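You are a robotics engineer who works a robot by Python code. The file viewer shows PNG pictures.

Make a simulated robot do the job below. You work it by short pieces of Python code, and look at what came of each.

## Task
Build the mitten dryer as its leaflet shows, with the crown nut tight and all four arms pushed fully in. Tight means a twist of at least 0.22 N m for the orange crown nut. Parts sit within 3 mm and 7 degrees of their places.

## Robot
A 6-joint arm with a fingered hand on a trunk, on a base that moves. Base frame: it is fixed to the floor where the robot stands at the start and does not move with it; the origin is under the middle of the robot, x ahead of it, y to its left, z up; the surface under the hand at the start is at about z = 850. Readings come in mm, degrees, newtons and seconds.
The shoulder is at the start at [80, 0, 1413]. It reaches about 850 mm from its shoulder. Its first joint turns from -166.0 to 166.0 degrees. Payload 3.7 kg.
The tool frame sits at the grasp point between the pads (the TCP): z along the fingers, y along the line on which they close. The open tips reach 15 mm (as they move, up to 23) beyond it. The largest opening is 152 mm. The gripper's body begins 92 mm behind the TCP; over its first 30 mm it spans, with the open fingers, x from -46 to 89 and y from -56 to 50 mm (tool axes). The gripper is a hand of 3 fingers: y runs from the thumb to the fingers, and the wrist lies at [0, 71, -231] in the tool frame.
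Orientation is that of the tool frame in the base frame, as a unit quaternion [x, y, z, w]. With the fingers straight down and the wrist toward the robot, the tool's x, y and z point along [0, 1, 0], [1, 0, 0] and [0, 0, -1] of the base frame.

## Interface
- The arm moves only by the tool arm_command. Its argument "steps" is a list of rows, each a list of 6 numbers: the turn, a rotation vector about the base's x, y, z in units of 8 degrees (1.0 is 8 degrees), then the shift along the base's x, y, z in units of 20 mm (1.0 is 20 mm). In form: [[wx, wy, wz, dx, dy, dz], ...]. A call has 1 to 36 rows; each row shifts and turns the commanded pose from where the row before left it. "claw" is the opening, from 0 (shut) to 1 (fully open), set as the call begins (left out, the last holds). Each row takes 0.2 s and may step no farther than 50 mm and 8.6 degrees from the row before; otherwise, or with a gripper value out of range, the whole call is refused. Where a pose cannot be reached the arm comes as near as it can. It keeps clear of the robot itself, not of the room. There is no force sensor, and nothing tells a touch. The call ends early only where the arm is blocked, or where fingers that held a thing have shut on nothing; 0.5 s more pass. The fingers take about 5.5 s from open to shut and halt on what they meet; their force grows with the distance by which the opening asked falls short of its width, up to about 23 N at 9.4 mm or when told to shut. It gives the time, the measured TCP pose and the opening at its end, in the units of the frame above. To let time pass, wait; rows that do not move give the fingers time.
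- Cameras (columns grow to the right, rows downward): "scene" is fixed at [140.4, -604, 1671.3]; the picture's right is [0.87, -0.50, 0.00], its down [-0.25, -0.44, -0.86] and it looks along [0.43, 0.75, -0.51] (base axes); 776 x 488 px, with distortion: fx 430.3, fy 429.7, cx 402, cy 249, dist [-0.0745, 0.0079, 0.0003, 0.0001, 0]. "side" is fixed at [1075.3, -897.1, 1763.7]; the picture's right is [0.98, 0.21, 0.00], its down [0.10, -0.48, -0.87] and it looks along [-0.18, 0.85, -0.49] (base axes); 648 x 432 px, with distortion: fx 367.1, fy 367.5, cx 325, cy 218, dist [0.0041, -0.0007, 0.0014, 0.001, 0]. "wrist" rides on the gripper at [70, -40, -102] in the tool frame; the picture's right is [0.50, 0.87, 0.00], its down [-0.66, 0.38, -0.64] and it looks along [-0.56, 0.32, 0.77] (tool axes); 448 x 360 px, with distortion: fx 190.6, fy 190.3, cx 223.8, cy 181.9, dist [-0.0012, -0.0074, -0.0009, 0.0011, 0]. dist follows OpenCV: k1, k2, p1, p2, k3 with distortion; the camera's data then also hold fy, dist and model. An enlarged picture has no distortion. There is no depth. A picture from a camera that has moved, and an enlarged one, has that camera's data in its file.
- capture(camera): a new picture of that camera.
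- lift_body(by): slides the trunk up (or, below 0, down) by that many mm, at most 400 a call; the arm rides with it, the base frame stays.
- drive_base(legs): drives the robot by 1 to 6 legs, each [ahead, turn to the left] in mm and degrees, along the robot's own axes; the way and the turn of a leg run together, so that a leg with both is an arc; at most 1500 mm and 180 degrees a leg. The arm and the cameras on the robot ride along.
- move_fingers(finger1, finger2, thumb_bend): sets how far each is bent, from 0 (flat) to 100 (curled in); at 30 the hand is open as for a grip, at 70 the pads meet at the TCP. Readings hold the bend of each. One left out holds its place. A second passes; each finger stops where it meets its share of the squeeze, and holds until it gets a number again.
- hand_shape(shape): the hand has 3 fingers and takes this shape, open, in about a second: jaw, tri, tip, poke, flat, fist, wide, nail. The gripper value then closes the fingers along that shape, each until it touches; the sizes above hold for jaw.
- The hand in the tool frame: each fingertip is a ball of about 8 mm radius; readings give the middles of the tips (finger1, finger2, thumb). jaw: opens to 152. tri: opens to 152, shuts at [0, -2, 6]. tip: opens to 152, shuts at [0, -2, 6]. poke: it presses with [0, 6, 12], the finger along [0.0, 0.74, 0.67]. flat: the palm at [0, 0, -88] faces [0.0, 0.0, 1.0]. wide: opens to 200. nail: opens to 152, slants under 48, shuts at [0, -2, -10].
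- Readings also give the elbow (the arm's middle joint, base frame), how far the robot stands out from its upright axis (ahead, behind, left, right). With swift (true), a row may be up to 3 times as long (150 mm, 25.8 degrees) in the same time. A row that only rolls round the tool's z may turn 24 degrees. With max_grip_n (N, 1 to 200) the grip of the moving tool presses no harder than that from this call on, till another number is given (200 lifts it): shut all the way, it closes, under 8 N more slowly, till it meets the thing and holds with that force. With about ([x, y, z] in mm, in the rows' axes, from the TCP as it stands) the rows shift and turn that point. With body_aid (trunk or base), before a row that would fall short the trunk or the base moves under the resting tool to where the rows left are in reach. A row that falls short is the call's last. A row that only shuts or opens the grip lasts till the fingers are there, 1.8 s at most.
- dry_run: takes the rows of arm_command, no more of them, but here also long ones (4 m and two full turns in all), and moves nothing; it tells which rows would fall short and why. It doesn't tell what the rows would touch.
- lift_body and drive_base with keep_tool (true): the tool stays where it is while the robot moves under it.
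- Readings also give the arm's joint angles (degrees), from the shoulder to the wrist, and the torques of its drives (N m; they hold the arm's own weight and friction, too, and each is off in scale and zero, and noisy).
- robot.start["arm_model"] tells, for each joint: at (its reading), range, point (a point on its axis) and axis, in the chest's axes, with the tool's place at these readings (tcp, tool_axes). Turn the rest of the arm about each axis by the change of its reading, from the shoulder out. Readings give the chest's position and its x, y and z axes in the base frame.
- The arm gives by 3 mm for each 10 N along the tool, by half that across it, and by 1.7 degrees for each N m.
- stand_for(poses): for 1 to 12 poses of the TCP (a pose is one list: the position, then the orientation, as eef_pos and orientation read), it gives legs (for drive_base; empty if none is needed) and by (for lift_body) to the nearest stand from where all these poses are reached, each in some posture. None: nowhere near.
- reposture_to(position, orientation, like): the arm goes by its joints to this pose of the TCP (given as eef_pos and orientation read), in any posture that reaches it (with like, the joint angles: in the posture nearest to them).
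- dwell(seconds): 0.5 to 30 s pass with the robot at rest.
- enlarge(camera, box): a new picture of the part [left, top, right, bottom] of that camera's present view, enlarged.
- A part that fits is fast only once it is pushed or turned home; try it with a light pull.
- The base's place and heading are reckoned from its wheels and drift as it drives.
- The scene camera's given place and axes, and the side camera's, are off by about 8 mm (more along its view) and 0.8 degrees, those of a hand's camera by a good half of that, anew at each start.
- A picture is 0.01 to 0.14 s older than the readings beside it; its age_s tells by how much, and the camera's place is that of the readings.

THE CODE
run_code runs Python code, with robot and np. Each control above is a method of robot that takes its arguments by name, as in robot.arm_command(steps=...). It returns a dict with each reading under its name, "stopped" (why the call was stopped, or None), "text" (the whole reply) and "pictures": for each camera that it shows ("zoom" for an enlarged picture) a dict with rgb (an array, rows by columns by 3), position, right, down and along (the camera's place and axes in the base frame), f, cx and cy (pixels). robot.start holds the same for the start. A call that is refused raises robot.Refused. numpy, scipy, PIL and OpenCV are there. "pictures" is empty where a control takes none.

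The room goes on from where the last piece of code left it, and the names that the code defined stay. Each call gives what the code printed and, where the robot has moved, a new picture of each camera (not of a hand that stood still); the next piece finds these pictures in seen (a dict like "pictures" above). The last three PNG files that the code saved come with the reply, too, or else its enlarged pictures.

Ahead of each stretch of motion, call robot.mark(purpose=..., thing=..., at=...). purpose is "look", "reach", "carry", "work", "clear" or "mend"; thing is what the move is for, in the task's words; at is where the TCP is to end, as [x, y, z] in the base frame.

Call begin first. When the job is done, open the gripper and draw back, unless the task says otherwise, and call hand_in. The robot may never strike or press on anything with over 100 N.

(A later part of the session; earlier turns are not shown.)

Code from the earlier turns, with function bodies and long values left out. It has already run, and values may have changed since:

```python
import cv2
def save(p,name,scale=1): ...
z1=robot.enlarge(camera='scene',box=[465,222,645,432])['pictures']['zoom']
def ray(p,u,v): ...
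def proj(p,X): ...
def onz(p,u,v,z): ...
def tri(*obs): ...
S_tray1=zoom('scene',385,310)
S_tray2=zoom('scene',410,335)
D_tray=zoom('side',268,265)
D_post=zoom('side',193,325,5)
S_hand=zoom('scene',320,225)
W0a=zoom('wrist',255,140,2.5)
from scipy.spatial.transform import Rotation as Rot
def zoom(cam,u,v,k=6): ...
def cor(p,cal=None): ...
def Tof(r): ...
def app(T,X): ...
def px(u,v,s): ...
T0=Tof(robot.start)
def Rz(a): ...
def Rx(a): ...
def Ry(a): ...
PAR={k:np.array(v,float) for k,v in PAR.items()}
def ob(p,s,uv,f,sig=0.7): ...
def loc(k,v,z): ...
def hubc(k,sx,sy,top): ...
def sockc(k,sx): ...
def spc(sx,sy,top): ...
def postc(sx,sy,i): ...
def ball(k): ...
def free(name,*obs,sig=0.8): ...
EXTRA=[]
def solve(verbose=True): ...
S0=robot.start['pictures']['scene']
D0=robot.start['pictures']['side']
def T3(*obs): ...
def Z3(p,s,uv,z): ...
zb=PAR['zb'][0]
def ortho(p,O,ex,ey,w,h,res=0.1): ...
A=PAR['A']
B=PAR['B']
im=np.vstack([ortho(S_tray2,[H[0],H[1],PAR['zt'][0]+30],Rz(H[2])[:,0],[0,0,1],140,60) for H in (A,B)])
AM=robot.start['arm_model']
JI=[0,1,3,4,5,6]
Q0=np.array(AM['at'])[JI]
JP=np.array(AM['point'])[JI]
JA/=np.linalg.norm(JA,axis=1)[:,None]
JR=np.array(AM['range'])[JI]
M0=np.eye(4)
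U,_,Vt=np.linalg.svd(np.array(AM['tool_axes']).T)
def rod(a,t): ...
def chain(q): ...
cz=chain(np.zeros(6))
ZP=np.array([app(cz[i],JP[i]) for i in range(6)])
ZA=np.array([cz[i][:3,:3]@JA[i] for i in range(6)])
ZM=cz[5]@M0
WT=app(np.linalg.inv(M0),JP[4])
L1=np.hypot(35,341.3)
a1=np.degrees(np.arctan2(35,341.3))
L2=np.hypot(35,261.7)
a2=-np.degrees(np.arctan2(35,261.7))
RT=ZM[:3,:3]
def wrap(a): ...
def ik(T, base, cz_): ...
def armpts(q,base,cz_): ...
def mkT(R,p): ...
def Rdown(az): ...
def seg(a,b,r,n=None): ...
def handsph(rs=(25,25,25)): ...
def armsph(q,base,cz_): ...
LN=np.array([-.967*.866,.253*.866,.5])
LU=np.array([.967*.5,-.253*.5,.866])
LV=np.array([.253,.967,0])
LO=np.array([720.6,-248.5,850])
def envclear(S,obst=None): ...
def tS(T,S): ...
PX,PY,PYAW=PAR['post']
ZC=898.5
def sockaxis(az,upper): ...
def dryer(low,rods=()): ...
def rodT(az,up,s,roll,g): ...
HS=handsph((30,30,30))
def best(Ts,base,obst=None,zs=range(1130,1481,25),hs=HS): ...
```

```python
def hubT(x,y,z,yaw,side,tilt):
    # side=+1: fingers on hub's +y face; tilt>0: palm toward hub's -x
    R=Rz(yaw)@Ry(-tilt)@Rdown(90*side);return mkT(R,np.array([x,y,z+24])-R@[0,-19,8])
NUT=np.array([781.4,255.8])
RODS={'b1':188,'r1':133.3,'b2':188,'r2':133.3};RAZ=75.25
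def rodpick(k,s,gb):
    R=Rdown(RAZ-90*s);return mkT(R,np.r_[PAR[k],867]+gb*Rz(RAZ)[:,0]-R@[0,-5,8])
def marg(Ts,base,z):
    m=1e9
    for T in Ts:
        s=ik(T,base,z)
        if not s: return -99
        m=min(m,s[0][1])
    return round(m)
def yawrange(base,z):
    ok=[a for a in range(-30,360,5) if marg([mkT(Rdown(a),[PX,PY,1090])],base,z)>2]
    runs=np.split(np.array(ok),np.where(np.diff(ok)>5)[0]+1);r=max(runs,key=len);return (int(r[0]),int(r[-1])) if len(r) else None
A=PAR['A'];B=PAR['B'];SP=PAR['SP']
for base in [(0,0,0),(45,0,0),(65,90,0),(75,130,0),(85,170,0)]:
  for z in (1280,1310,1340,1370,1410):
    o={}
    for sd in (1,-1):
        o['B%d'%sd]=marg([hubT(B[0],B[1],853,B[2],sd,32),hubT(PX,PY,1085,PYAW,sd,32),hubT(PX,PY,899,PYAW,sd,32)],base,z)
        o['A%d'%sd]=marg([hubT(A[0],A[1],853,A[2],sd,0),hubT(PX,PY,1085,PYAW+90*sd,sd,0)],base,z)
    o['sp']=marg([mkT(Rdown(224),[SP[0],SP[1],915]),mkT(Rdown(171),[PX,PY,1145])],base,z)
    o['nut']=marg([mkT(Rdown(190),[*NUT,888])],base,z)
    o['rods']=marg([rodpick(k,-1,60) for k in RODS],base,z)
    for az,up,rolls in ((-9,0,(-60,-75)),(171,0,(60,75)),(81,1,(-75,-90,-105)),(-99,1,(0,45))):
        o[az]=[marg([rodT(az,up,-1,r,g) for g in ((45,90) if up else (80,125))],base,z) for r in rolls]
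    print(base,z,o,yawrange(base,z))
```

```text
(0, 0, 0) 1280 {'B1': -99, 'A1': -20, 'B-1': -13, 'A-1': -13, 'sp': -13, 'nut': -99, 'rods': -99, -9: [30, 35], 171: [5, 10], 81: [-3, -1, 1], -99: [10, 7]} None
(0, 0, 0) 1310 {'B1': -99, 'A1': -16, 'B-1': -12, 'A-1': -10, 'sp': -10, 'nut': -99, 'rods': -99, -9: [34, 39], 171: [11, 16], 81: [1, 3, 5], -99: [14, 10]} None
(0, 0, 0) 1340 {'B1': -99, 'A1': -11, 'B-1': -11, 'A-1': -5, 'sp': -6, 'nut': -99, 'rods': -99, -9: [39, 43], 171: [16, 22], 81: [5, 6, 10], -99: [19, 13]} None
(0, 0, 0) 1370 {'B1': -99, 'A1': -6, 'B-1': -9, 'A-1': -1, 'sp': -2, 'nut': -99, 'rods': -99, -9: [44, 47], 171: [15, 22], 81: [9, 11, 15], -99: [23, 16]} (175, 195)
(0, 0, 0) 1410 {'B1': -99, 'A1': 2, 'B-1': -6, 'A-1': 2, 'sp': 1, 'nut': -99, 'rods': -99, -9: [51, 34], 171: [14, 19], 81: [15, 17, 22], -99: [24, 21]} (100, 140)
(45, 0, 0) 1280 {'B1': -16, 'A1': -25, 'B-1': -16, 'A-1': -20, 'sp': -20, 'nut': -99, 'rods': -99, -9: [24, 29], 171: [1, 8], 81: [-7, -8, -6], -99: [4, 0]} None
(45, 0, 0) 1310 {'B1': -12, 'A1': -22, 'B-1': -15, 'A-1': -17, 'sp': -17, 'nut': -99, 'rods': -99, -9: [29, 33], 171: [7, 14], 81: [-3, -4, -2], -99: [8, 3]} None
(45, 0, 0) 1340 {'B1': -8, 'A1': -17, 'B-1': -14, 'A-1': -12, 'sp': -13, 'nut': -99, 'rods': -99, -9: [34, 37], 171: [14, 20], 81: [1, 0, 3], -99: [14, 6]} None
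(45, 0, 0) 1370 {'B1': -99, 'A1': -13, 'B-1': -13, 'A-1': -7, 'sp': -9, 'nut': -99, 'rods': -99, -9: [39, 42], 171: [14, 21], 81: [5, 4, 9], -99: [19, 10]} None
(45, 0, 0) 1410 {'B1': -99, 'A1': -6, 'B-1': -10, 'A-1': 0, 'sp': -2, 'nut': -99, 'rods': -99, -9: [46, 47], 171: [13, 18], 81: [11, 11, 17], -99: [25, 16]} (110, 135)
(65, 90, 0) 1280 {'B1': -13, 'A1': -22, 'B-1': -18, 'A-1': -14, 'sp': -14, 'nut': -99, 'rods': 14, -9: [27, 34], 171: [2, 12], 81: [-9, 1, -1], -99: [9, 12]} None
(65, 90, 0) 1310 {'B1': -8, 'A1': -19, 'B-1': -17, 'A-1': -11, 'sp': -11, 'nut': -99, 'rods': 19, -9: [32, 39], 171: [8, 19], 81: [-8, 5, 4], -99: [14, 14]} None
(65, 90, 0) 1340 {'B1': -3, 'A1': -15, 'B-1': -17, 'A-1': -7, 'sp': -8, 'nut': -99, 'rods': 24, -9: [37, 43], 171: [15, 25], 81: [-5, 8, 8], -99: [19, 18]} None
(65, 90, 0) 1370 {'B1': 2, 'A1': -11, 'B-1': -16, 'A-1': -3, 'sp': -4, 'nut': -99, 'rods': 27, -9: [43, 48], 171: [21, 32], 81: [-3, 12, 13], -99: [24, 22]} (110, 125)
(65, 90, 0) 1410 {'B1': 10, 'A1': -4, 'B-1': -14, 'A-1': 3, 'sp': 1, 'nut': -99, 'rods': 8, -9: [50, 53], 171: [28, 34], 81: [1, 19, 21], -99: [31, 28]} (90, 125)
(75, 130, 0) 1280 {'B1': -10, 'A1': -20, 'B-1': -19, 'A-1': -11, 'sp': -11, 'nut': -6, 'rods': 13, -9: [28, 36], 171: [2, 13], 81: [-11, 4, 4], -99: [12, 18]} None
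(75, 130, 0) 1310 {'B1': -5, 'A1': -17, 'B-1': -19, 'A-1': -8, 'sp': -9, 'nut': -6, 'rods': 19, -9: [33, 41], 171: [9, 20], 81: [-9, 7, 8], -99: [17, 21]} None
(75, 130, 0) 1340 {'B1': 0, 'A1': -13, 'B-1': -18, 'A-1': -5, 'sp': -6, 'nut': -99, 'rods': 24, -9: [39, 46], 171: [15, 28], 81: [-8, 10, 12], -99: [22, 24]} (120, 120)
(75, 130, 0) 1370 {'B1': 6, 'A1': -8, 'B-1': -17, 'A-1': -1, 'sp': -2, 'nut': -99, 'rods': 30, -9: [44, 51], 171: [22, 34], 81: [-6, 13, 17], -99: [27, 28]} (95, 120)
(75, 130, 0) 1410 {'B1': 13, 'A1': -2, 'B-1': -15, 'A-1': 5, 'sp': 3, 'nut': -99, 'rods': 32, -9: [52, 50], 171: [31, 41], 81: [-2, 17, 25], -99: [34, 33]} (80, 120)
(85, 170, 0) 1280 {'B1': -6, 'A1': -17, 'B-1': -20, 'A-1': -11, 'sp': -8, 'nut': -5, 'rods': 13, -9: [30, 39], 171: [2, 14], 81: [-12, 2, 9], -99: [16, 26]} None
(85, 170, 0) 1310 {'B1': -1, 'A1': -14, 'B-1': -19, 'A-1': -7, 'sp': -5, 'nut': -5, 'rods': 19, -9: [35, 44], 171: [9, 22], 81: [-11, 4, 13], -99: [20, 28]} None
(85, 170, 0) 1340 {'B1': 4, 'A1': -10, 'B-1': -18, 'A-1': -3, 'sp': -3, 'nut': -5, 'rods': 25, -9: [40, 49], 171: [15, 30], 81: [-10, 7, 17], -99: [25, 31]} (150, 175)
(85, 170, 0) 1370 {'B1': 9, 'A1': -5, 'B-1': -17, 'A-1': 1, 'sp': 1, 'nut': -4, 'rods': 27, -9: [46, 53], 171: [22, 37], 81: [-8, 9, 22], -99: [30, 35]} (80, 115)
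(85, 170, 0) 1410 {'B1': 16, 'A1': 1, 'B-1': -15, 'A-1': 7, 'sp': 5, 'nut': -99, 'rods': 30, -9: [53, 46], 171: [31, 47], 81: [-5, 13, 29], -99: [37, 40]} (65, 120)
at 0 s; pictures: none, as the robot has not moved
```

```python
for base,z in [((0,0,0),1413),((0,0,0),1480),((85,170,0),1480)]:
    print(base,z)
    for a in range(-30,331,20):
        s=ik(mkT(Rdown(a),[PX,PY,1090]),base,z);print(a,s[0][0].round(),round(s[0][1]),s[1][0].round()[3:],round(s[1][1]))
def pose7(T): return list(T[:3,3])+list(Rot.from_matrix(T[:3,:3]).as_quat())
print(robot.stand_for(poses=[pose7(mkT(Rdown(170),[*NUT,888]))])['text'])
```

```text
(0, 0, 0) 1413
-30 [  25.   52.   66.    8. -157.   12.] -42 [-172.  157. -168.] -102
-10 [  22.   52.   66.  -20. -156.  -28.] -41 [160. 156. 152.] -101
10 [  20.   50.   70.  -40. -150.  -60.] -35 [140. 150. 120.] -95
30 [  18.   47.   76.  -50. -141.  -83.] -26 [130. 141.  97.] -86
50 [  16.   44.   83.  -52. -132. -101.] -17 [128. 132.  79.] -77
70 [  16.   40.   91.  -50. -123. -117.] -8 [130. 123.  63.] -68
90 [  16.   37.   98.  -43. -114. -131.] 1 [137. 114.  49.] -59
110 [  17.   34.  104.  -32. -108. -146.] 7 [148. 108.  34.] -53
130 [  20.   32.  108.  -19. -103. -161.] 11 [161. 103.  19.] -48
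150 [  23.   31.  110.   -4. -101. -176.] -4 [176. 101.   4.] -46
170 [  27.   31.  110.   11. -102.  169.] 3 [-169.  102.  -11.] -47
190 [  30.   33.  107.   25. -105.  154.] 10 [-155.  105.  -26.] -50
210 [  32.   35.  101.   37. -110.  140.] 5 [-143.  110.  -40.] -55
230 [  33.   38.   95.   46. -118.  125.] -3 [-134.  118.  -55.] -63
250 [  33.   42.   87.   51. -126.  110.] -11 [-129.  126.  -70.] -71
270 [  32.   45.   80.   52. -136.   94.] -21 [-128.  136.  -86.] -81
290 [  30.   48.   73.   46. -145.   74.] -30 [-134.  145. -106.] -90
310 [  28.   51.   68.   33. -153.   47.] -38 [-147.  153. -133.] -98
330 [  25.   52.   66.    8. -157.   12.] -42 [-172.  157. -168.] -102
(0, 0, 0) 1480
-30 [  25.   48.   59.    6. -147.    9.] -32 [-174.  147. -171.] -92
-10 [  22.   48.   59.  -14. -146.  -21.] -31 [166. 146. 159.] -91
10 [  20.   46.   63.  -31. -141.  -49.] -26 [149. 141. 131.] -86
30 [  18.   43.   70.  -41. -134.  -71.] -19 [139. 134. 109.] -79
50 [  16.   39.   77.  -46. -125.  -91.] -10 [134. 125.  89.] -70
70 [  16.   35.   85.  -45. -115. -107.] 0 [135. 115.  73.] -60
90 [  16.   31.   92.  -40. -106. -123.] 9 [140. 106.  57.] -51
110 [  17.   28.   98.  -31.  -98. -140.] 17 [149.  98.  40.] -43
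130 [  20.   25.  103.  -19.  -92. -157.] 15 [161.  92.  23.] -37
150 [  23.   24.  105.   -4.  -89. -175.] -3 [176.  89.   5.] -34
170 [ 27.  25. 104.  11. -90. 167.] 5 [-169.   90.  -13.] -35
190 [ 30.  26. 101.  24. -94. 149.] 21 [-156.   94.  -31.] -39
210 [  32.   29.   96.   35. -101.  133.] 14 [-145.  101.  -47.] -46
230 [  33.   33.   89.   43. -110.  117.] 5 [-137.  110.  -63.] -55
250 [  33.   37.   82.   46. -119.  100.] -4 [-134.  119.  -80.] -64
270 [  32.   41.   74.   45. -129.   83.] -14 [-135.  129.  -97.] -74
290 [  30.   44.   67.   38. -137.   62.] -22 [-142.  137. -118.] -82
310 [  28.   47.   61.   24. -143.   38.] -28 [-156.  143. -142.] -88
330 [  25.   48.   59.    6. -147.    9.] -32 [-174.  147. -171.] -92
(85, 170, 0) 1480
-30 [  45.   56.   43.  -14. -137.  -21.] -22 [166. 137. 159.] -82
-10 [  42.   53.   49.  -28. -134.  -46.] -19 [152. 134. 134.] -79
10 [  40.   49.   58.  -39. -128.  -69.] -13 [141. 128. 111.] -73
30 [  39.   44.   67.  -44. -119.  -88.] -4 [136. 119.  92.] -64
50 [  39.   39.   76.  -43. -110. -106.] 5 [137. 110.  74.] -55
70 [  39.   35.   84.  -38. -101. -123.] 14 [142. 101.  57.] -46
90 [  40.   32.   91.  -29.  -94. -140.] 21 [151.  94.  40.] -39
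110 [  43.   30.   95.  -17.  -88. -158.] 14 [163.  88.  22.] -33
130 [  46.   29.   97.   -2.  -86. -177.] -5 [178.  86.   3.] -31
150 [ 49.  29.  96.  12. -87. 164.] 8 [-168.   87.  -16.] -32
170 [ 52.  31.  93.  26. -91. 146.] 24 [-154.   91.  -34.] -36
190 [ 54.  34.  87.  36. -99. 129.] 16 [-144.   99.  -51.] -44
210 [  55.   38.   79.   42. -107.  112.] 8 [-138.  107.  -68.] -52
230 [  55.   42.   70.   44. -116.   95.] -1 [-136.  116.  -85.] -61
250 [  53.   47.   61.   41. -125.   76.] -10 [-139.  125. -104.] -70
270 [  52.   51.   52.   32. -132.   54.] -17 [-148.  132. -126.] -77
290 [  50.   55.   44.   19. -136.   30.] -21 [-161.  136. -150.] -81
310 [  47.   57.   41.    3. -137.    4.] -22 [-177.  137. -176.] -82
330 [  45.   56.   43.  -14. -137.  -21.] -22 [166. 137. 159.] -82
legs: [[0.0, 71.6], [474.3, 0.0], [0.0, -71.6]]
by: -300.0
at 0 s; pictures: scene, wrist, side
```

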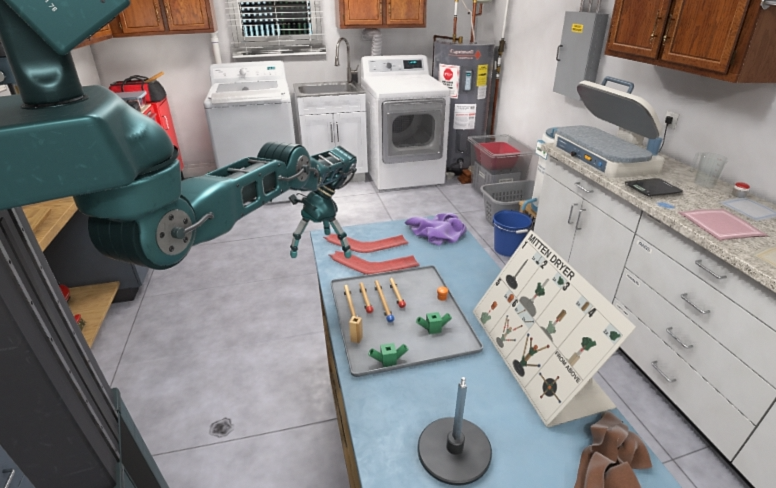

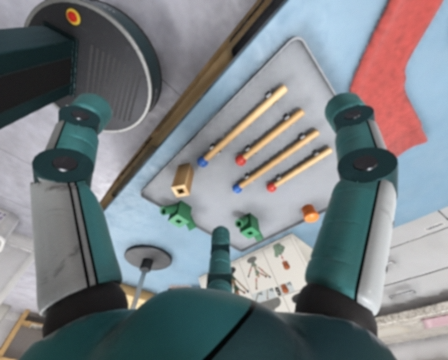

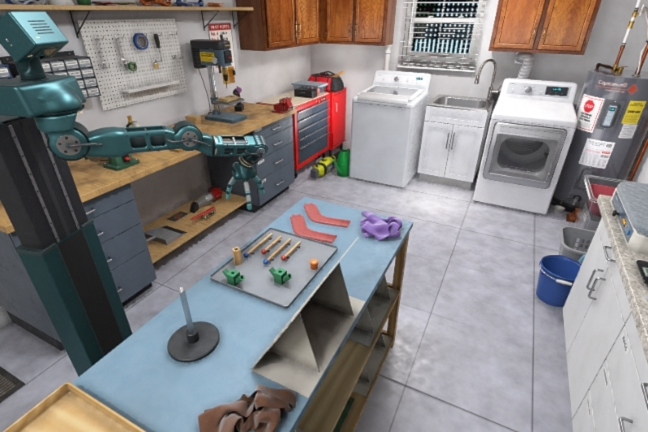

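```python
def qm(Ts,base,z):
    m=1e9;qs=[]
    for T in Ts:
        s=ik(T,base,z)
        if not s: return -99,None
        m=min(m,s[0][1]);qs.append(s[0][0])
    qs=np.array(qs)
    return m,qs
def report(base,z):
    print('=====',base,z)
    for nm,H in (('A',A),('B',B)):
        for sd in (1,-1):
            for tl in (-32,0,32):
                m,q=qm([hubT(H[0],H[1],zz,H[2],sd,tl) for zz in (853,910)],base,z)
                if m<4: continue
                l=[]
                for k in range(4):
                    m2,q2=qm([hubT(PX,PY,zz,PYAW+90*k,sd,tl) for zz in ((1085,1014,899) if tl else (1085,1014))],base,z)
                    if m2>4 and np.abs(np.diff(q2[:,5])).max()<90: l.append(f"yaw{round(PYAW+90*k)} m{m2:.0f} J6={q2[0,5]:.0f}")
                print(nm,sd,tl,f'm{m:.0f} J6={q[0,5]:.0f} ->',l)
    print('sp',[(a,round(m),round(q[0,5])) for a in (44,134,224,314) for m,q in [qm([mkT(Rdown(a),[SP[0],SP[1],zz]) for zz in (915,970)],base,z)] if m>0],
      [(a,round(m),round(q[0,5])) for a in (81,171) for m,q in [qm([mkT(Rdown(a),[PX,PY,zz]) for zz in (1140,1005)],base,z)] if m>0])
    print('nut',[(zz,[a for a in range(0,360,10) if marg([mkT(Rdown(a),[*NUT,888])],base,zz)>3]) for zz in (1360,1400,1440)])
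    print('rods',[(k,s,round(m),round(q[0,5])) for k in RODS for s in (1,-1) for m,q in [qm([rodpick(k,s,60)],base,z)] if m>0])
    for up in (0,1):
      for az in (-9,81,171,-99):
        low=az+90 if up else az
        ob_=dryer(low,[(az+180,up)]+([(low,0),(low+180,0)] if up else []));g=50 if up else 85
        l=[]
        for s in (1,-1):
            for roll in range(-105,106,15):
                Ts=[rodT(az,up,s,roll,g),rodT(az,up,s,roll,g+45)]
                b=[x for x in best(Ts,base,ob_,zs=[z]) if x[2]==0]
                if b: l.append(f"{'+' if s>0 else '-'}[{roll}]m{b[0][0]}/{b[0][3][5]:.0f}")
        print('up' if up else 'low',az,' '.join(l))
for base in [(0,0,0),(85,170,0),(105,245,0)]:
    for z in (1413,1460): report(base,z)
```

```text
===== (0, 0, 0) 1413
A -1 0 m20 J6=113 -> []
A -1 32 m34 J6=102 -> []
B -1 32 m38 J6=95 -> []
sp [(134, 10, -104), (224, 7, 162)] [(171, 2, 170)]
nut [(1360, []), (1400, []), (1440, [])]
rods [('b1', -1, 31, -113)]
low -9 +[60]m10/-145 -[-75]m31/130 -[-60]m51/109
low 81 +[-105]m25/11 +[-90]m25/9 +[-75]m13/18 -[-105]m19/-22 -[-90]m33/-12 -[-75]m30/-8 -[-60]m11/-4
low 171 -[45]m7/-133 -[60]m14/-130 -[75]m19/-125 -[90]m22/-118 -[105]m24/-109
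low -99 +[60]m34/-29 +[75]m37/-39 +[90]m27/-69 +[105]m26/-120 -[45]m27/71 -[60]m45/39 -[75]m41/25 -[90]m18/10
up -9 +[-45]m16/-61 +[-30]m23/-72 +[-15]m27/-83 -[-90]m33/130 -[-75]m37/113 -[15]m7/63
up 81 +[-90]m31/-3 +[-75]m6/1 -[-105]m22/-1 -[-90]m17/1 -[-75]m16/5
up 171 -[45]m8/-150 -[60]m14/-148 -[75]m19/-143 -[90]m27/-136 -[105]m33/-126
up -99 +[75]m20/-42 +[90]m26/-58 +[105]m35/-89 -[15]m24/142 -[30]m20/130 -[45]m22/102 -[60]m30/66 -[75]m44/45 -[90]m32/32 -[105]m11/20
===== (0, 0, 0) 1460
A 1 32 m7 J6=-26 -> ['yaw-9 m15 J6=-103']
A -1 0 m27 J6=107 -> ['yaw261 m4 J6=168']
A -1 32 m42 J6=96 -> []
B -1 32 m9 J6=80 -> []
sp [(134, 17, -97), (224, 9, 160), (314, 2, 71)] [(171, 3, 169)]
nut [(1360, []), (1400, []), (1440, [])]
rods [('b1', -1, 5, -101)]
low -9 -[-75]m6/144 -[-60]m48/115
low 81 +[-90]m21/17 +[-75]m7/26 -[-105]m13/-45 -[-90]m43/-23 -[-75]m39/-16 -[-60]m17/-12
low 171 -[45]m7/-120 -[60]m12/-116 -[75]m15/-110 -[90]m5/-101
low -99 +[60]m43/-23 +[75]m36/-35 +[90]m17/-76 +[105]m23/-143 -[45]m24/51 -[60]m47/26 -[75]m37/13
up -9 +[-45]m16/-51 +[-30]m26/-64 +[-15]m31/-76 -[-90]m12/141 -[-75]m43/120 -[15]m10/55
up 81 +[-90]m24/7 +[-75]m8/23 +[-60]m5/147 -[-105]m31/-13 -[-90]m25/-8 -[-75]m23/-3
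up 171 -[45]m8/-140 -[60]m16/-138 -[75]m22/-133 -[90]m29/-126 -[105]m31/-117
up -99 +[75]m27/-38 +[90]m34/-59 +[105]m28/-101 -[15]m26/146 -[30]m26/129 -[45]m28/90 -[60]m38/52 -[75]m47/34 -[90]m27/22
===== (85, 170, 0) 1413
A 1 32 m12 J6=-54 -> ['yaw-9 m17 J6=-125', 'yaw81 m7 J6=159']
A -1 32 m24 J6=66 -> ['yaw261 m20 J6=137']
B 1 32 m17 J6=-46 -> ['yaw-9 m17 J6=-125', 'yaw81 m7 J6=159']
B -1 0 m21 J6=93 -> ['yaw261 m7 J6=152']
B -1 32 m40 J6=79 -> ['yaw261 m20 J6=137']
sp [(134, 10, -123), (224, 18, 140)] [(81, 3, -143), (171, 6, 154)]
nut [(1360, [180]), (1400, []), (1440, [])]
rods [('b1', -1, 38, -134), ('r1', 1, 1, 38), ('r1', -1, 41, -131), ('b2', 1, 3, 27), ('b2', -1, 31, -141), ('r2', -1, 37, -135)]
low -9 +[-60]m4/-26 -[-90]m25/133 -[-75]m46/103 -[-60]m52/79
low 81 +[-75]m31/102 +[-60]m33/131 -[-105]m42/-43 -[-90]m24/-34 -[-75]m6/-28
low 171 +[105]m18/51 -[45]m21/-142 -[60]m31/-132 -[75]m47/-118 -[90]m28/-99
low -99 +[60]m50/-58 +[75]m42/-80 +[90]m38/-111 +[105]m18/-148 -[45]m53/55 -[60]m38/36
up -9 +[-75]m10/-36 +[-60]m27/-54 +[-45]m36/-69 +[-30]m41/-85 +[-15]m36/-101 -[-105]m32/131 -[-90]m49/108 -[-75]m43/90
up 81 +[-90]m10/87 +[-75]m27/132 +[-60]m7/155 -[-105]m29/-25 -[-90]m13/-18
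up 171 +[105]m12/32 -[45]m4/-158 -[60]m12/-152 -[75]m24/-139 -[90]m39/-119 -[105]m7/-89
up -99 +[75]m38/-72 +[90]m49/-91 +[105]m51/-116 -[15]m32/116 -[30]m33/99 -[45]m41/78 -[60]m41/59 -[75]m27/44 -[90]m5/24
===== (85, 170, 0) 1460
A 1 32 m19 J6=-46 -> ['yaw-9 m26 J6=-123']
A -1 0 m7 J6=87 -> ['yaw171 m9 J6=-136', 'yaw261 m14 J6=148']
A -1 32 m32 J6=58 -> ['yaw261 m29 J6=137']
B 1 32 m24 J6=-36 -> ['yaw-9 m26 J6=-123']
B -1 32 m48 J6=71 -> ['yaw261 m29 J6=137']
sp [(134, 19, -117), (224, 26, 135)] [(81, 9, -139), (171, 13, 150)]
nut [(1360, [180]), (1400, []), (1440, [])]
rods [('b1', -1, 44, -128), ('r1', -1, 47, -125), ('b2', -1, 36, -136), ('r2', -1, 24, -128)]
low -9 -[-75]m37/112 -[-60]m42/81
low 81 +[-75]m28/91 +[-60]m43/117 -[-105]m45/-54 -[-90]m29/-43 -[-75]m11/-37
low 171 +[90]m8/55 +[105]m21/62 -[45]m32/-131 -[60]m40/-121 -[75]m44/-107 -[90]m24/-90
low -99 +[60]m46/-56 +[75]m33/-84 +[90]m31/-127 -[45]m54/42 -[60]m26/23
up -9 +[-60]m25/-44 +[-45]m38/-60 +[-30]m45/-77 +[-15]m42/-95 -[-105]m8/146 -[-90]m53/117 -[-75]m51/95
up 81 +[-75]m30/117 +[-60]m20/142 +[-45]m7/155 -[-105]m37/-35 -[-90]m17/-27
up 171 +[105]m15/42 -[15]m9/-152 -[30]m10/-152 -[45]m14/-149 -[60]m22/-141 -[75]m36/-128 -[90]m33/-109
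up -99 +[75]m45/-74 +[90]m45/-99 +[105]m44/-128 -[15]m38/113 -[30]m40/91 -[45]m49/67 -[60]m40/49 -[75]m24/33
===== (105, 245, 0) 1413
A 1 32 m24 J6=-65 -> ['yaw-9 m24 J6=-130']
A -1 32 m13 J6=55 -> ['yaw261 m24 J6=131']
B 1 0 m7 J6=-69 -> ['yaw-9 m12 J6=-143', 'yaw81 m12 J6=143']
B 1 32 m22 J6=-55 -> ['yaw-9 m24 J6=-130']
B -1 0 m16 J6=85 -> ['yaw171 m12 J6=-143', 'yaw261 m12 J6=143']
B -1 32 m33 J6=69 -> ['yaw261 m24 J6=131']
sp [(134, 15, -134), (224, 12, 126)] [(81, 12, -144), (171, 12, 145)]
nut [(1360, [140, 150, 160, 170, 190, 200, 210, 220, 230]), (1400, [160, 170, 190, 200]), (1440, [])]
rods [('b1', -1, 28, -144), ('r1', -1, 31, -141), ('b2', -1, 19, -153), ('r2', -1, 25, -147)]
low -9 -[-90]m18/129 -[-75]m39/92 -[-60]m50/67
low 81 +[-90]m12/83 +[-75]m41/109 +[-60]m33/129 -[-105]m34/-47 -[-90]m17/-40
low 171 +[90]m16/40 +[105]m33/47 -[45]m21/-141 -[60]m33/-129 -[75]m42/-110 -[90]m13/-84
low -99 +[60]m50/-66 +[75]m39/-90 +[90]m20/-128 -[45]m49/46
up -9 +[-75]m5/-32 +[-60]m36/-52 +[-45]m46/-70 +[-30]m48/-89 +[-15]m45/-106 -[-105]m27/130 -[-90]m51/102 -[-75]m49/80
up 81 +[-90]m26/103 +[-75]m28/134 +[-60]m11/151 -[-105]m26/-29 -[-90]m8/-24
up 171 +[90]m7/24 +[105]m25/29 -[45]m4/-158 -[60]m12/-150 -[75]m28/-134 -[90]m27/-104
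up -99 +[75]m49/-80 +[90]m51/-101 +[105]m29/-129 -[15]m45/107 -[30]m47/90 -[45]m46/70 -[60]m36/52 -[75]m8/32
===== (105, 245, 0) 1460
A 1 0 m7 J6=-86 -> ['yaw-9 m18 J6=-139', 'yaw81 m18 J6=140']
A 1 32 m31 J6=-58 -> ['yaw-9 m32 J6=-129']
A -1 32 m20 J6=47 -> ['yaw261 m32 J6=130']
B 1 32 m29 J6=-46 -> ['yaw-9 m32 J6=-129']
B -1 32 m40 J6=61 -> ['yaw261 m32 J6=130']
sp [(134, 23, -129), (224, 21, 120)] [(81, 17, -141), (171, 17, 142)]
nut [(1360, [140, 150, 160, 170, 190, 200, 210, 220, 230]), (1400, [160, 170, 190, 200]), (1440, [])]
rods [('b1', -1, 32, -140), ('r1', 1, 1, 28), ('r1', -1, 36, -136), ('b2', 1, 2, 17), ('b2', -1, 23, -149), ('r2', -1, 30, -142)]
low -9 -[-75]m29/100 -[-60]m39/66
low 81 +[-90]m8/76 +[-75]m36/97 +[-60]m45/117 -[-105]m37/-58 -[-90]m21/-50 -[-75]m7/-46
low 171 +[75]m7/47 +[90]m21/50 +[105]m36/59 -[45]m32/-129 -[60]m45/-117 -[75]m36/-98 -[90]m9/-77
low -99 +[60]m40/-65 +[75]m29/-99 -[45]m26/32
up -9 +[-60]m34/-41 +[-45]m48/-60 +[-30]m52/-80 +[-15]m51/-102 -[-90]m44/111 -[-75]m49/84
up 81 +[-90]m20/93 +[-75]m39/121 +[-60]m23/139 +[-45]m13/149 +[-30]m9/153 +[-15]m10/151 -[-105]m29/-39 -[-90]m12/-33
up 171 +[90]m11/34 +[105]m28/39 -[15]m10/-151 -[30]m10/-152 -[45]m14/-148 -[60]m23/-139 -[75]m41/-121 -[90]m21/-94
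up -99 +[75]m49/-83 +[90]m44/-110 +[105]m5/-146 -[15]m50/103 -[30]m52/81 -[45]m48/60 -[60]m35/41
at 0 s; pictures: none, as the robot has not moved
```

```python
Wb=zoom('wrist',120,90,2);save(Wb,'a.png',3)
save(ortho(Wb,[100,0,250],[0,-1,0],[1,0,0],1000,1000,1),'b.png')
save(zoom('side',370,320,2.2),'c.png',2)
def yawruns(base,z,zz=1092):
    ok=[a for a in range(-60,300,3) if marg([mkT(Rdown(a),[PX,PY,zz])],base,z)>1.5]
    return [(int(r[0]),int(r[-1])) for r in np.split(np.array(ok),np.where(np.diff(ok)>3)[0]+1) if len(r)]
for base in [(105,245,0),(110,280,0),(118,310,0),(125,340,0)]:
    print(base,[(z,yawruns(base,z)) for z in (1400,1440,1478)])
report((110,290,0),1413)
```

```text
(105, 245, 0) [(1400, [(42, 114), (138, 210)]), (1440, [(33, 114), (138, 222)]), (1478, [(3, 114), (138, 249)])]
(110, 280, 0) [(1400, [(21, 111), (135, 225), (237, 237)]), (1440, [(18, 114), (135, 231)]), (1478, [(24, 114), (135, 222)])]
(118, 310, 0) [(1400, [(27, 111), (132, 216)]), (1440, [(33, 111), (132, 210)]), (1478, [(39, 111), (132, 204)])]
(125, 340, 0) [(1400, [(42, 108), (129, 195)]), (1440, [(48, 108), (129, 189)]), (1478, [(57, 111), (129, 183)])]
===== (110, 290, 0) 1413
A 1 0 m4 J6=-98 -> ['yaw-9 m18 J6=-142', 'yaw81 m17 J6=138']
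A 1 32 m26 J6=-73 -> ['yaw-9 m29 J6=-132']
A -1 32 m8 J6=51 -> ['yaw261 m28 J6=127']
B 1 0 m9 J6=-74 -> ['yaw-9 m18 J6=-142', 'yaw81 m17 J6=138']
B 1 32 m27 J6=-60 -> ['yaw-9 m29 J6=-132']
B -1 0 m15 J6=79 -> ['yaw171 m18 J6=-142', 'yaw261 m17 J6=138']
B -1 32 m30 J6=64 -> ['yaw261 m28 J6=127']
sp [(134, 15, -143), (224, 7, 119)] [(81, 18, -144), (171, 17, 139)]
nut [(1360, [130, 140, 150, 160, 190, 200, 210, 220, 230]), (1400, [150, 160, 190, 200]), (1440, [])]
rods [('b1', -1, 19, -153), ('r1', -1, 24, -148), ('b2', -1, 12, -160), ('r2', -1, 18, -154)]
low -9 -[-75]m34/86 -[-60]m47/61
low 81 +[-90]m16/86 +[-75]m43/109 +[-60]m35/126 -[-105]m31/-50 -[-90]m15/-44
low 171 +[75]m7/36 +[90]m22/39 +[105]m40/46 -[45]m22/-139 -[60]m35/-126 -[75]m36/-104 -[90]m5/-76
low -99 +[60]m45/-69 +[75]m31/-98 -[45]m16/37
up -9 +[-60]m40/-49 +[-45]m51/-69 +[-30]m53/-90 +[-15]m52/-109 -[-105]m13/132 -[-90]m46/99 -[-75]m53/76
up 81 +[-90]m29/106 +[-75]m29/132 +[-60]m15/147 +[-45]m9/153 +[-30]m7/154 +[-15]m10/149 -[-105]m24/-32 -[-90]m7/-29
up 171 +[90]m13/24 +[105]m32/29 -[15]m5/-155 -[45]m5/-157 -[60]m12/-149 -[75]m30/-130 -[90]m21/-95
up -99 +[75]m53/-84 +[90]m47/-107 -[15]m50/102 -[30]m51/84 -[45]m46/64 -[60]m28/45
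at 0 s; pictures: a.png, b.png, c.png
```

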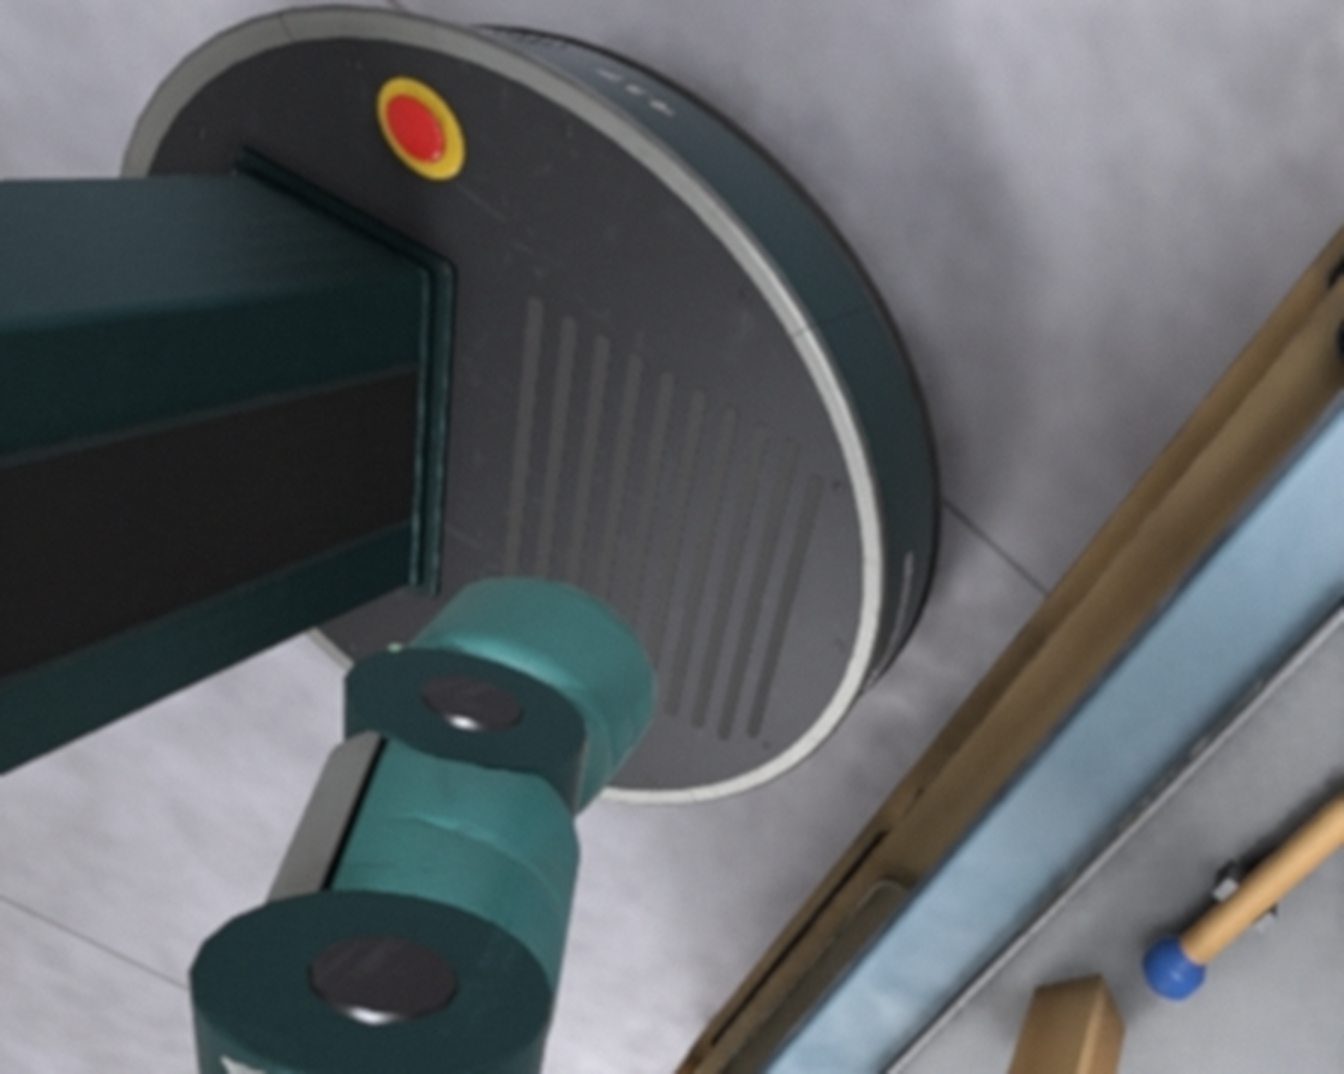

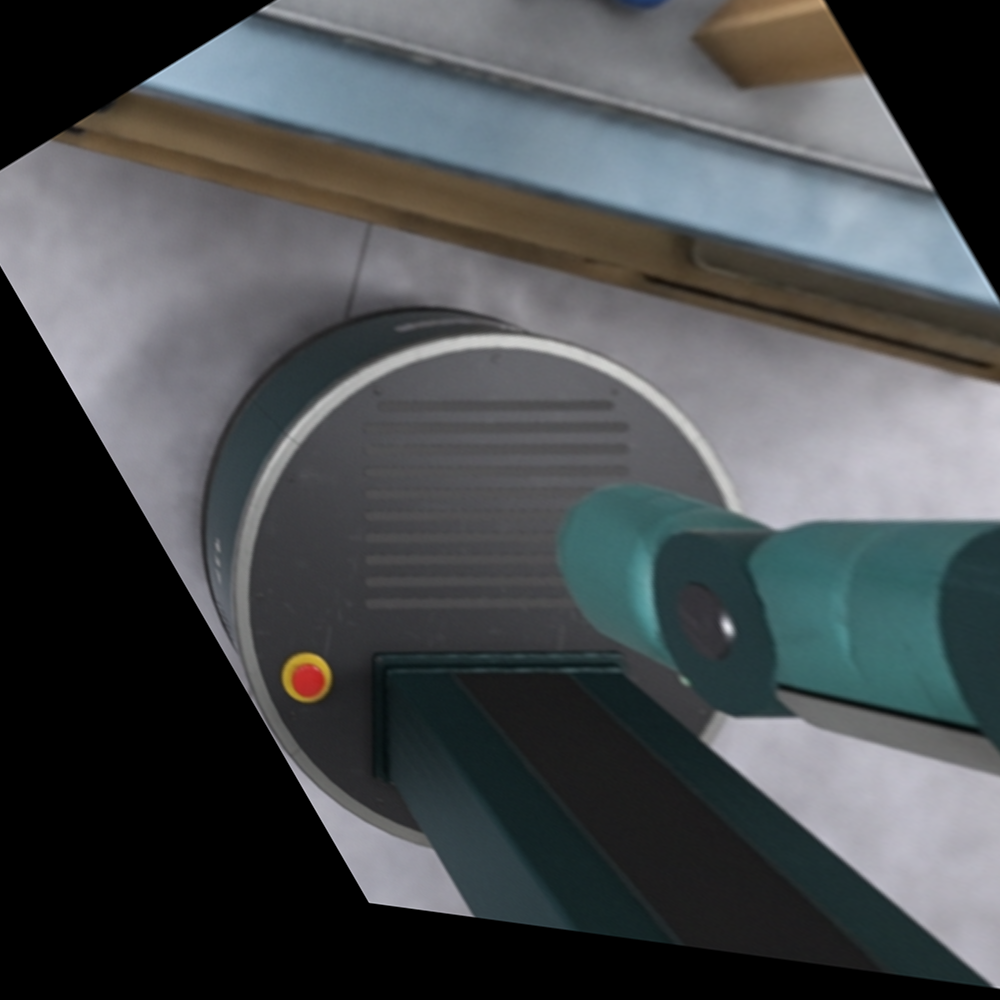

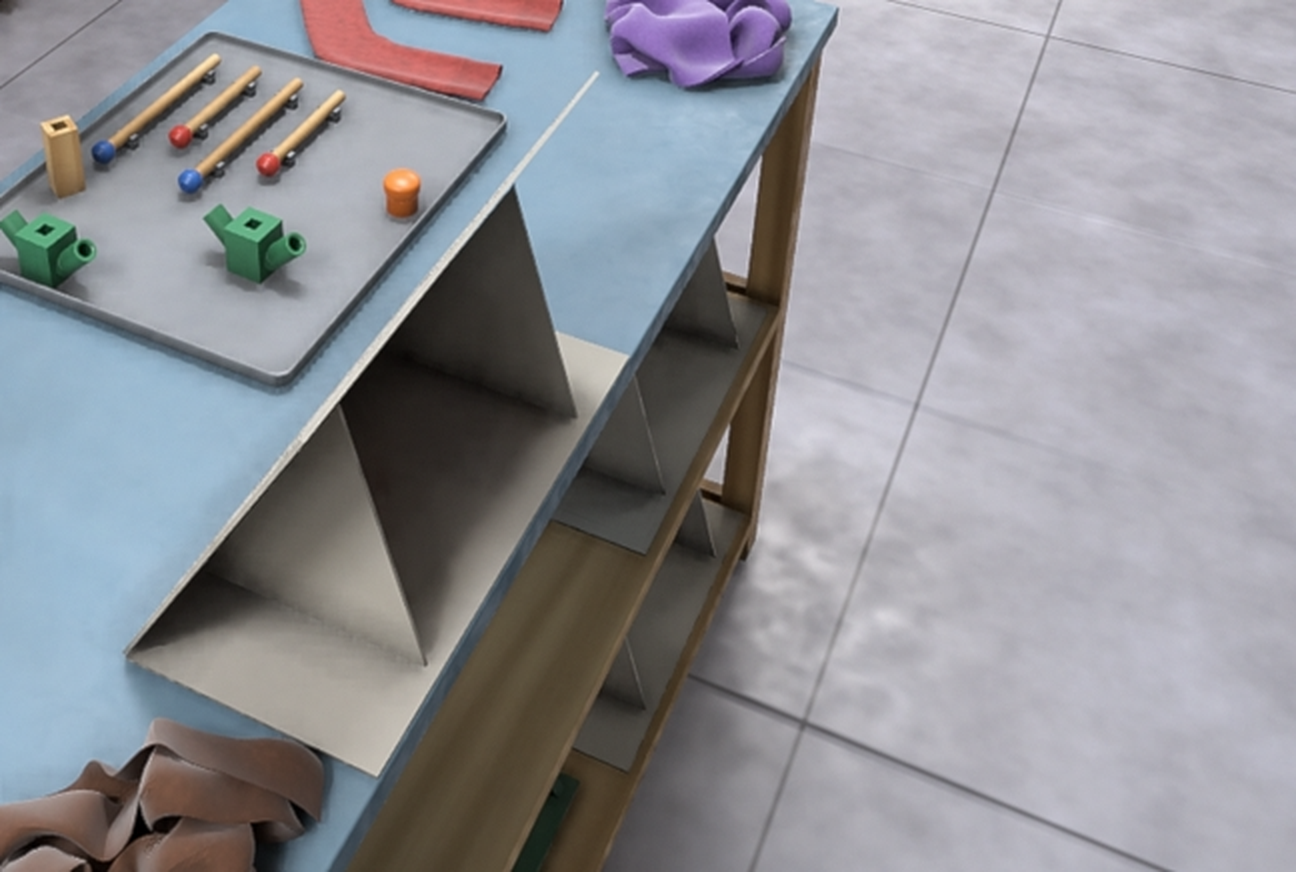

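```python
robot.mark(purpose='reach',thing='parts of the mitten dryer on the tray',at=[565,645,1070])
r=robot.drive_base(legs=[[0,67.5],[278,0],[0,-67.5]])
print(r['text'])
print({k:v for k,v in r['pictures']['scene'].items() if k!='rgb'} if r['pictures'] else None)
```

```text
time_s: 8.0
eef_pos: [562.4, 657.2, 1070.1]
orientation: [0.701, 0.713, -0.001, 0.0]
width: 152.1
shape: jaw
bend: [30.0, 30.0, 30.0]
fingertips: [[72.3, 42.6, 6.2], [-72.6, 41.9, 5.9], [0.2, -83.6, 6.2]]
joint angles: [-40.8, 78.7, 0.0, 1.4, 26.6, -110.5, 43.4]
joint torques: [-0.1, 23.28, -0.65, 5.94, 0.41, -0.56, 0.1]
elbow: [447.4, 490.6, 1379.2]
trunk travel left (down, up): [-773.0, 67.0]
robot x, y, heading: [114.2, 257.7, 1.0]
stands out: [592.0, 268.0, 483.0, 304.0]
chest position: [111.2, 260.4, 1411.4]
chest axes: [[0.9998, 0.0185, 0.0001], [-0.0185, 0.9998, -0.0004], [-0.0001, 0.0004, 1.0]]
None
at 8 s; pictures: scene, wrist, side
```

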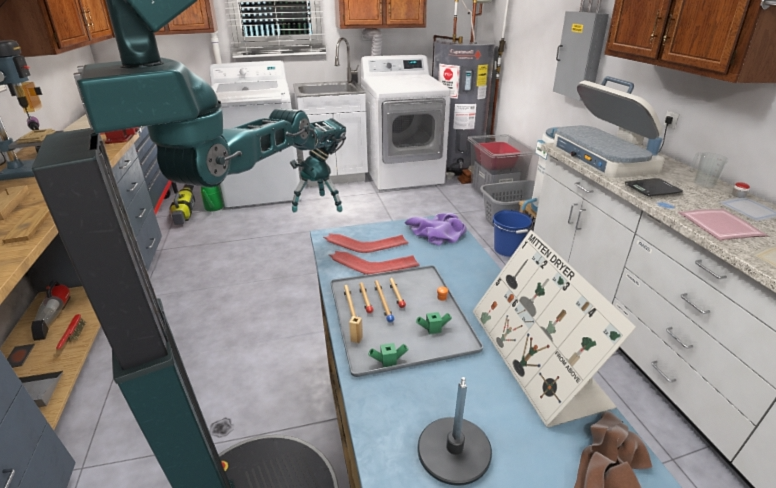

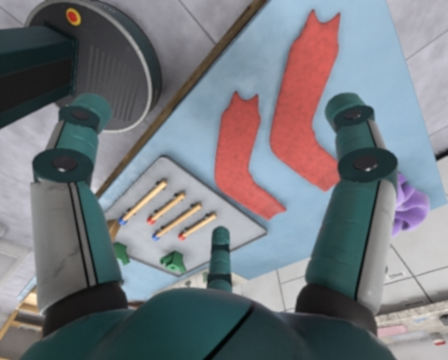

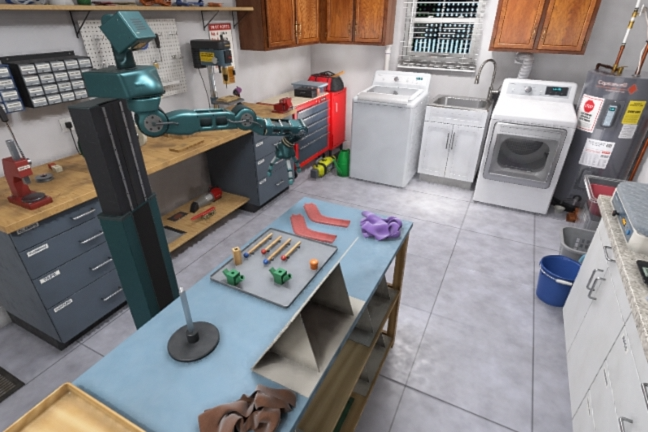

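```python
R1=r;LAST=r
print({k:v for k,v in seen['scene'].items() if k!='rgb'})
W1a=zoom('wrist',160,225,3.6);S_hand1=zoom('scene',318,185);D_hand1=zoom('side',283,160)
save(W1a,'a.png',3);save(S_hand1,'b.png',2);save(D_hand1,'c.png',2)
def basenow(r=None):
    r=r or LAST;c=r['chest position'];a=r['chest axes'][0]
    return (c[0],c[1],np.degrees(np.arctan2(a[1],a[0]))),c[2]
def qnow(): return np.array(LAST['joint angles'])[JI]
def fk(q):
    b,z=basenow();return mkT(Rz(b[2]),[b[0],b[1],z])@chain(q)[5]@M0
def qof(T):
    s=ik(T,*basenow());return s[0] if s else (None,-99)
def interp(Ta,Tb,t):
    w=Rot.from_matrix(Tb[:3,:3]@Ta[:3,:3].T).as_rotvec()
    return mkT(Rot.from_rotvec(w*t).as_matrix()@Ta[:3,:3],Ta[:3,3]*(1-t)+Tb[:3,3]*t)
def dT(Ta,Tb): return np.degrees(Rot.from_matrix(Tb[:3,:3]@Ta[:3,:3].T).as_rotvec()),Tb[:3,3]-Ta[:3,3]
def line(Ta,Tb,mm=35,deg=7.5):
    w,d=dT(Ta,Tb);n=max(1,int(np.ceil(max(np.linalg.norm(d)/mm,np.linalg.norm(w)/deg)-1e-6)))
    return [interp(Ta,Tb,(i+1)/n) for i in range(n)]
def resample(Ts,mm=40,deg=8,ease=True):
    c=[0]
    for a,b in zip(Ts[:-1],Ts[1:]):
        w,d=dT(a,b);c.append(c[-1]+max(np.linalg.norm(d)/mm,np.linalg.norm(w)/deg)+1e-9)
    c=np.array(c);n=int(np.ceil(c[-1]+(1.7 if ease else 0)));v=np.ones(n)
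    if ease and n>=4: v[[0,-1]]=.4;v[[1,-2]]=.75
    s=np.cumsum(v)/v.sum()*c[-1];out=[]
    for x in s:
        i=min(np.searchsorted(c,x)-1,len(Ts)-2);out.append(interp(Ts[i],Ts[i+1],min(1,(x-c[i])/(c[i+1]-c[i]))))
    return out
def rows(Ta,Ts):
    out=[]
    for T in Ts:
        w,d=dT(Ta,T);out.append([float(x) for x in np.r_[w/8,d/20]]);Ta=T
    return out
def up(T,dz): T=T.copy();T[:3,3]+=([0,0,dz] if np.isscalar(dz) else dz);return T
def hubT(x,y,z,yaw,side,tilt):
    R=Rz(yaw)@Ry(-tilt)@Rdown(90*side);return mkT(R,np.array([x,y,z+28])-R@[0,-21,9])
CMD=Tof(r)
Tg=hubT(A[0],A[1],853.5,A[2],1,32);Tpre=up(Tg,75)
path=resample(line(CMD,Tpre,5,1))
for T in path: print(T[:3,3],qof(T))
print(robot.dry_run(steps=rows(CMD,path))['text'])
```

```text
{'position': array([ 140.4, -604. , 1671.3]), 'right': array([ 0.87, -0.5 ,  0.  ]), 'down': array([-0.25, -0.44, -0.86]), 'along': array([ 0.43,  0.75, -0.51]), 'f': 430.3, 'cx': 402.0, 'cy': 249.0, 'fy': 429.7, 'dist': array([-0.07,  0.01,  0.  ,  0.  ,  0.  ]), 'model': 'radial', 'age_s': 0.097}
[ 560.47  637.52 1066.2 ] (array([ -40.26,   62.23,   38.45,   29.56, -130.15,   51.57]), np.float64(-15.154095230364135))
[ 557.74  609.73 1060.69] (array([ -39.42,   56.35,   50.29,   27.71, -137.76,   49.87]), np.float64(-22.76016937978588))
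[ 554.1   572.68 1053.35] (array([ -38.23,   50.12,   62.12,   23.26, -145.7 ,   44.51]), np.float64(-30.701319964650224))
[ 550.46  535.62 1046.01] (array([ -36.93,   44.63,   71.92,   15.9 , -152.03,   35.51]), np.float64(-37.03311758846567))
[ 546.82  498.57 1038.66] (array([ -35.5 ,   39.47,   80.55,    4.52, -156.68,   21.95]), np.float64(-41.67583579233303))
[ 543.18  461.52 1031.32] (array([ -33.88,   34.46,   88.37,  -11.06, -159.09,    3.73]), np.float64(-44.0938969082506))
[ 539.54  424.47 1023.98] (array([ -32.01,   29.49,   95.54,  -27.94, -158.79,  -16.23]), np.float64(-43.78674729789705))
[ 535.91  387.41 1016.63] (array([ -29.8 ,   24.5 ,  102.13,  -41.6 , -155.9 ,  -33.38]), np.float64(-40.90112678683997))
[ 532.27  350.36 1009.29] (array([ -27.15,   19.45,  108.15,  -50.21, -151.08,  -45.9 ]), np.float64(-36.077042968865044))
[ 528.63  313.31 1001.95] (array([ -23.92,   14.33,  113.54,  -54.54, -144.84,  -54.61]), np.float64(-29.83790526647516))
[524.99 276.26 994.61] (array([ -19.94,    9.15,  118.23,  -55.86, -137.39,  -60.83]), np.float64(-22.39204976934684))
[521.35 239.2  987.26] (array([ -14.97,    4.02,  122.08,  -55.13, -128.72,  -65.66]), np.float64(-13.715655713027786))
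[517.71 202.15 979.92] (array([  -8.77,   -0.9 ,  124.95,  -52.97, -118.68,  -69.96]), np.float64(-3.679910907132225))
[514.07 165.1  972.58] (array([  -1.09,   -5.33,  126.67,  -49.71, -107.2 ,  -74.5 ]), np.float64(7.8019907060344025))
[511.34 137.31 967.07] (array([  5.71,  -8.1 , 127.11, -46.56, -97.71, -78.51]), np.float64(17.287938086880303))
[509.89 122.49 964.13] (array([  9.69,  -9.3 , 127.02, -44.58, -92.42, -80.99]), np.float64(19.9840857407645))
would fall short: row 1, 2, 3, 4, 5, 6, 7, 8, 9, 10, 11, 12, 13, 14, 15, 16 (row 1: joint 3 at its end (1 is at the shoulder); short by 18.0 mm and 2.0 degrees; another posture of the arm reaches the last pose; with body_aid the robot looks for a place from which the rows are in reach)
fingertips at the last pose, as now bent (base frame): [[467.0, 179.0, 921.0], [585.0, 141.0, 998.0], [487.0, 40.0, 960.0]]
at 8 s; pictures: scene, wrist, side, a.png, b.png, c.png
```

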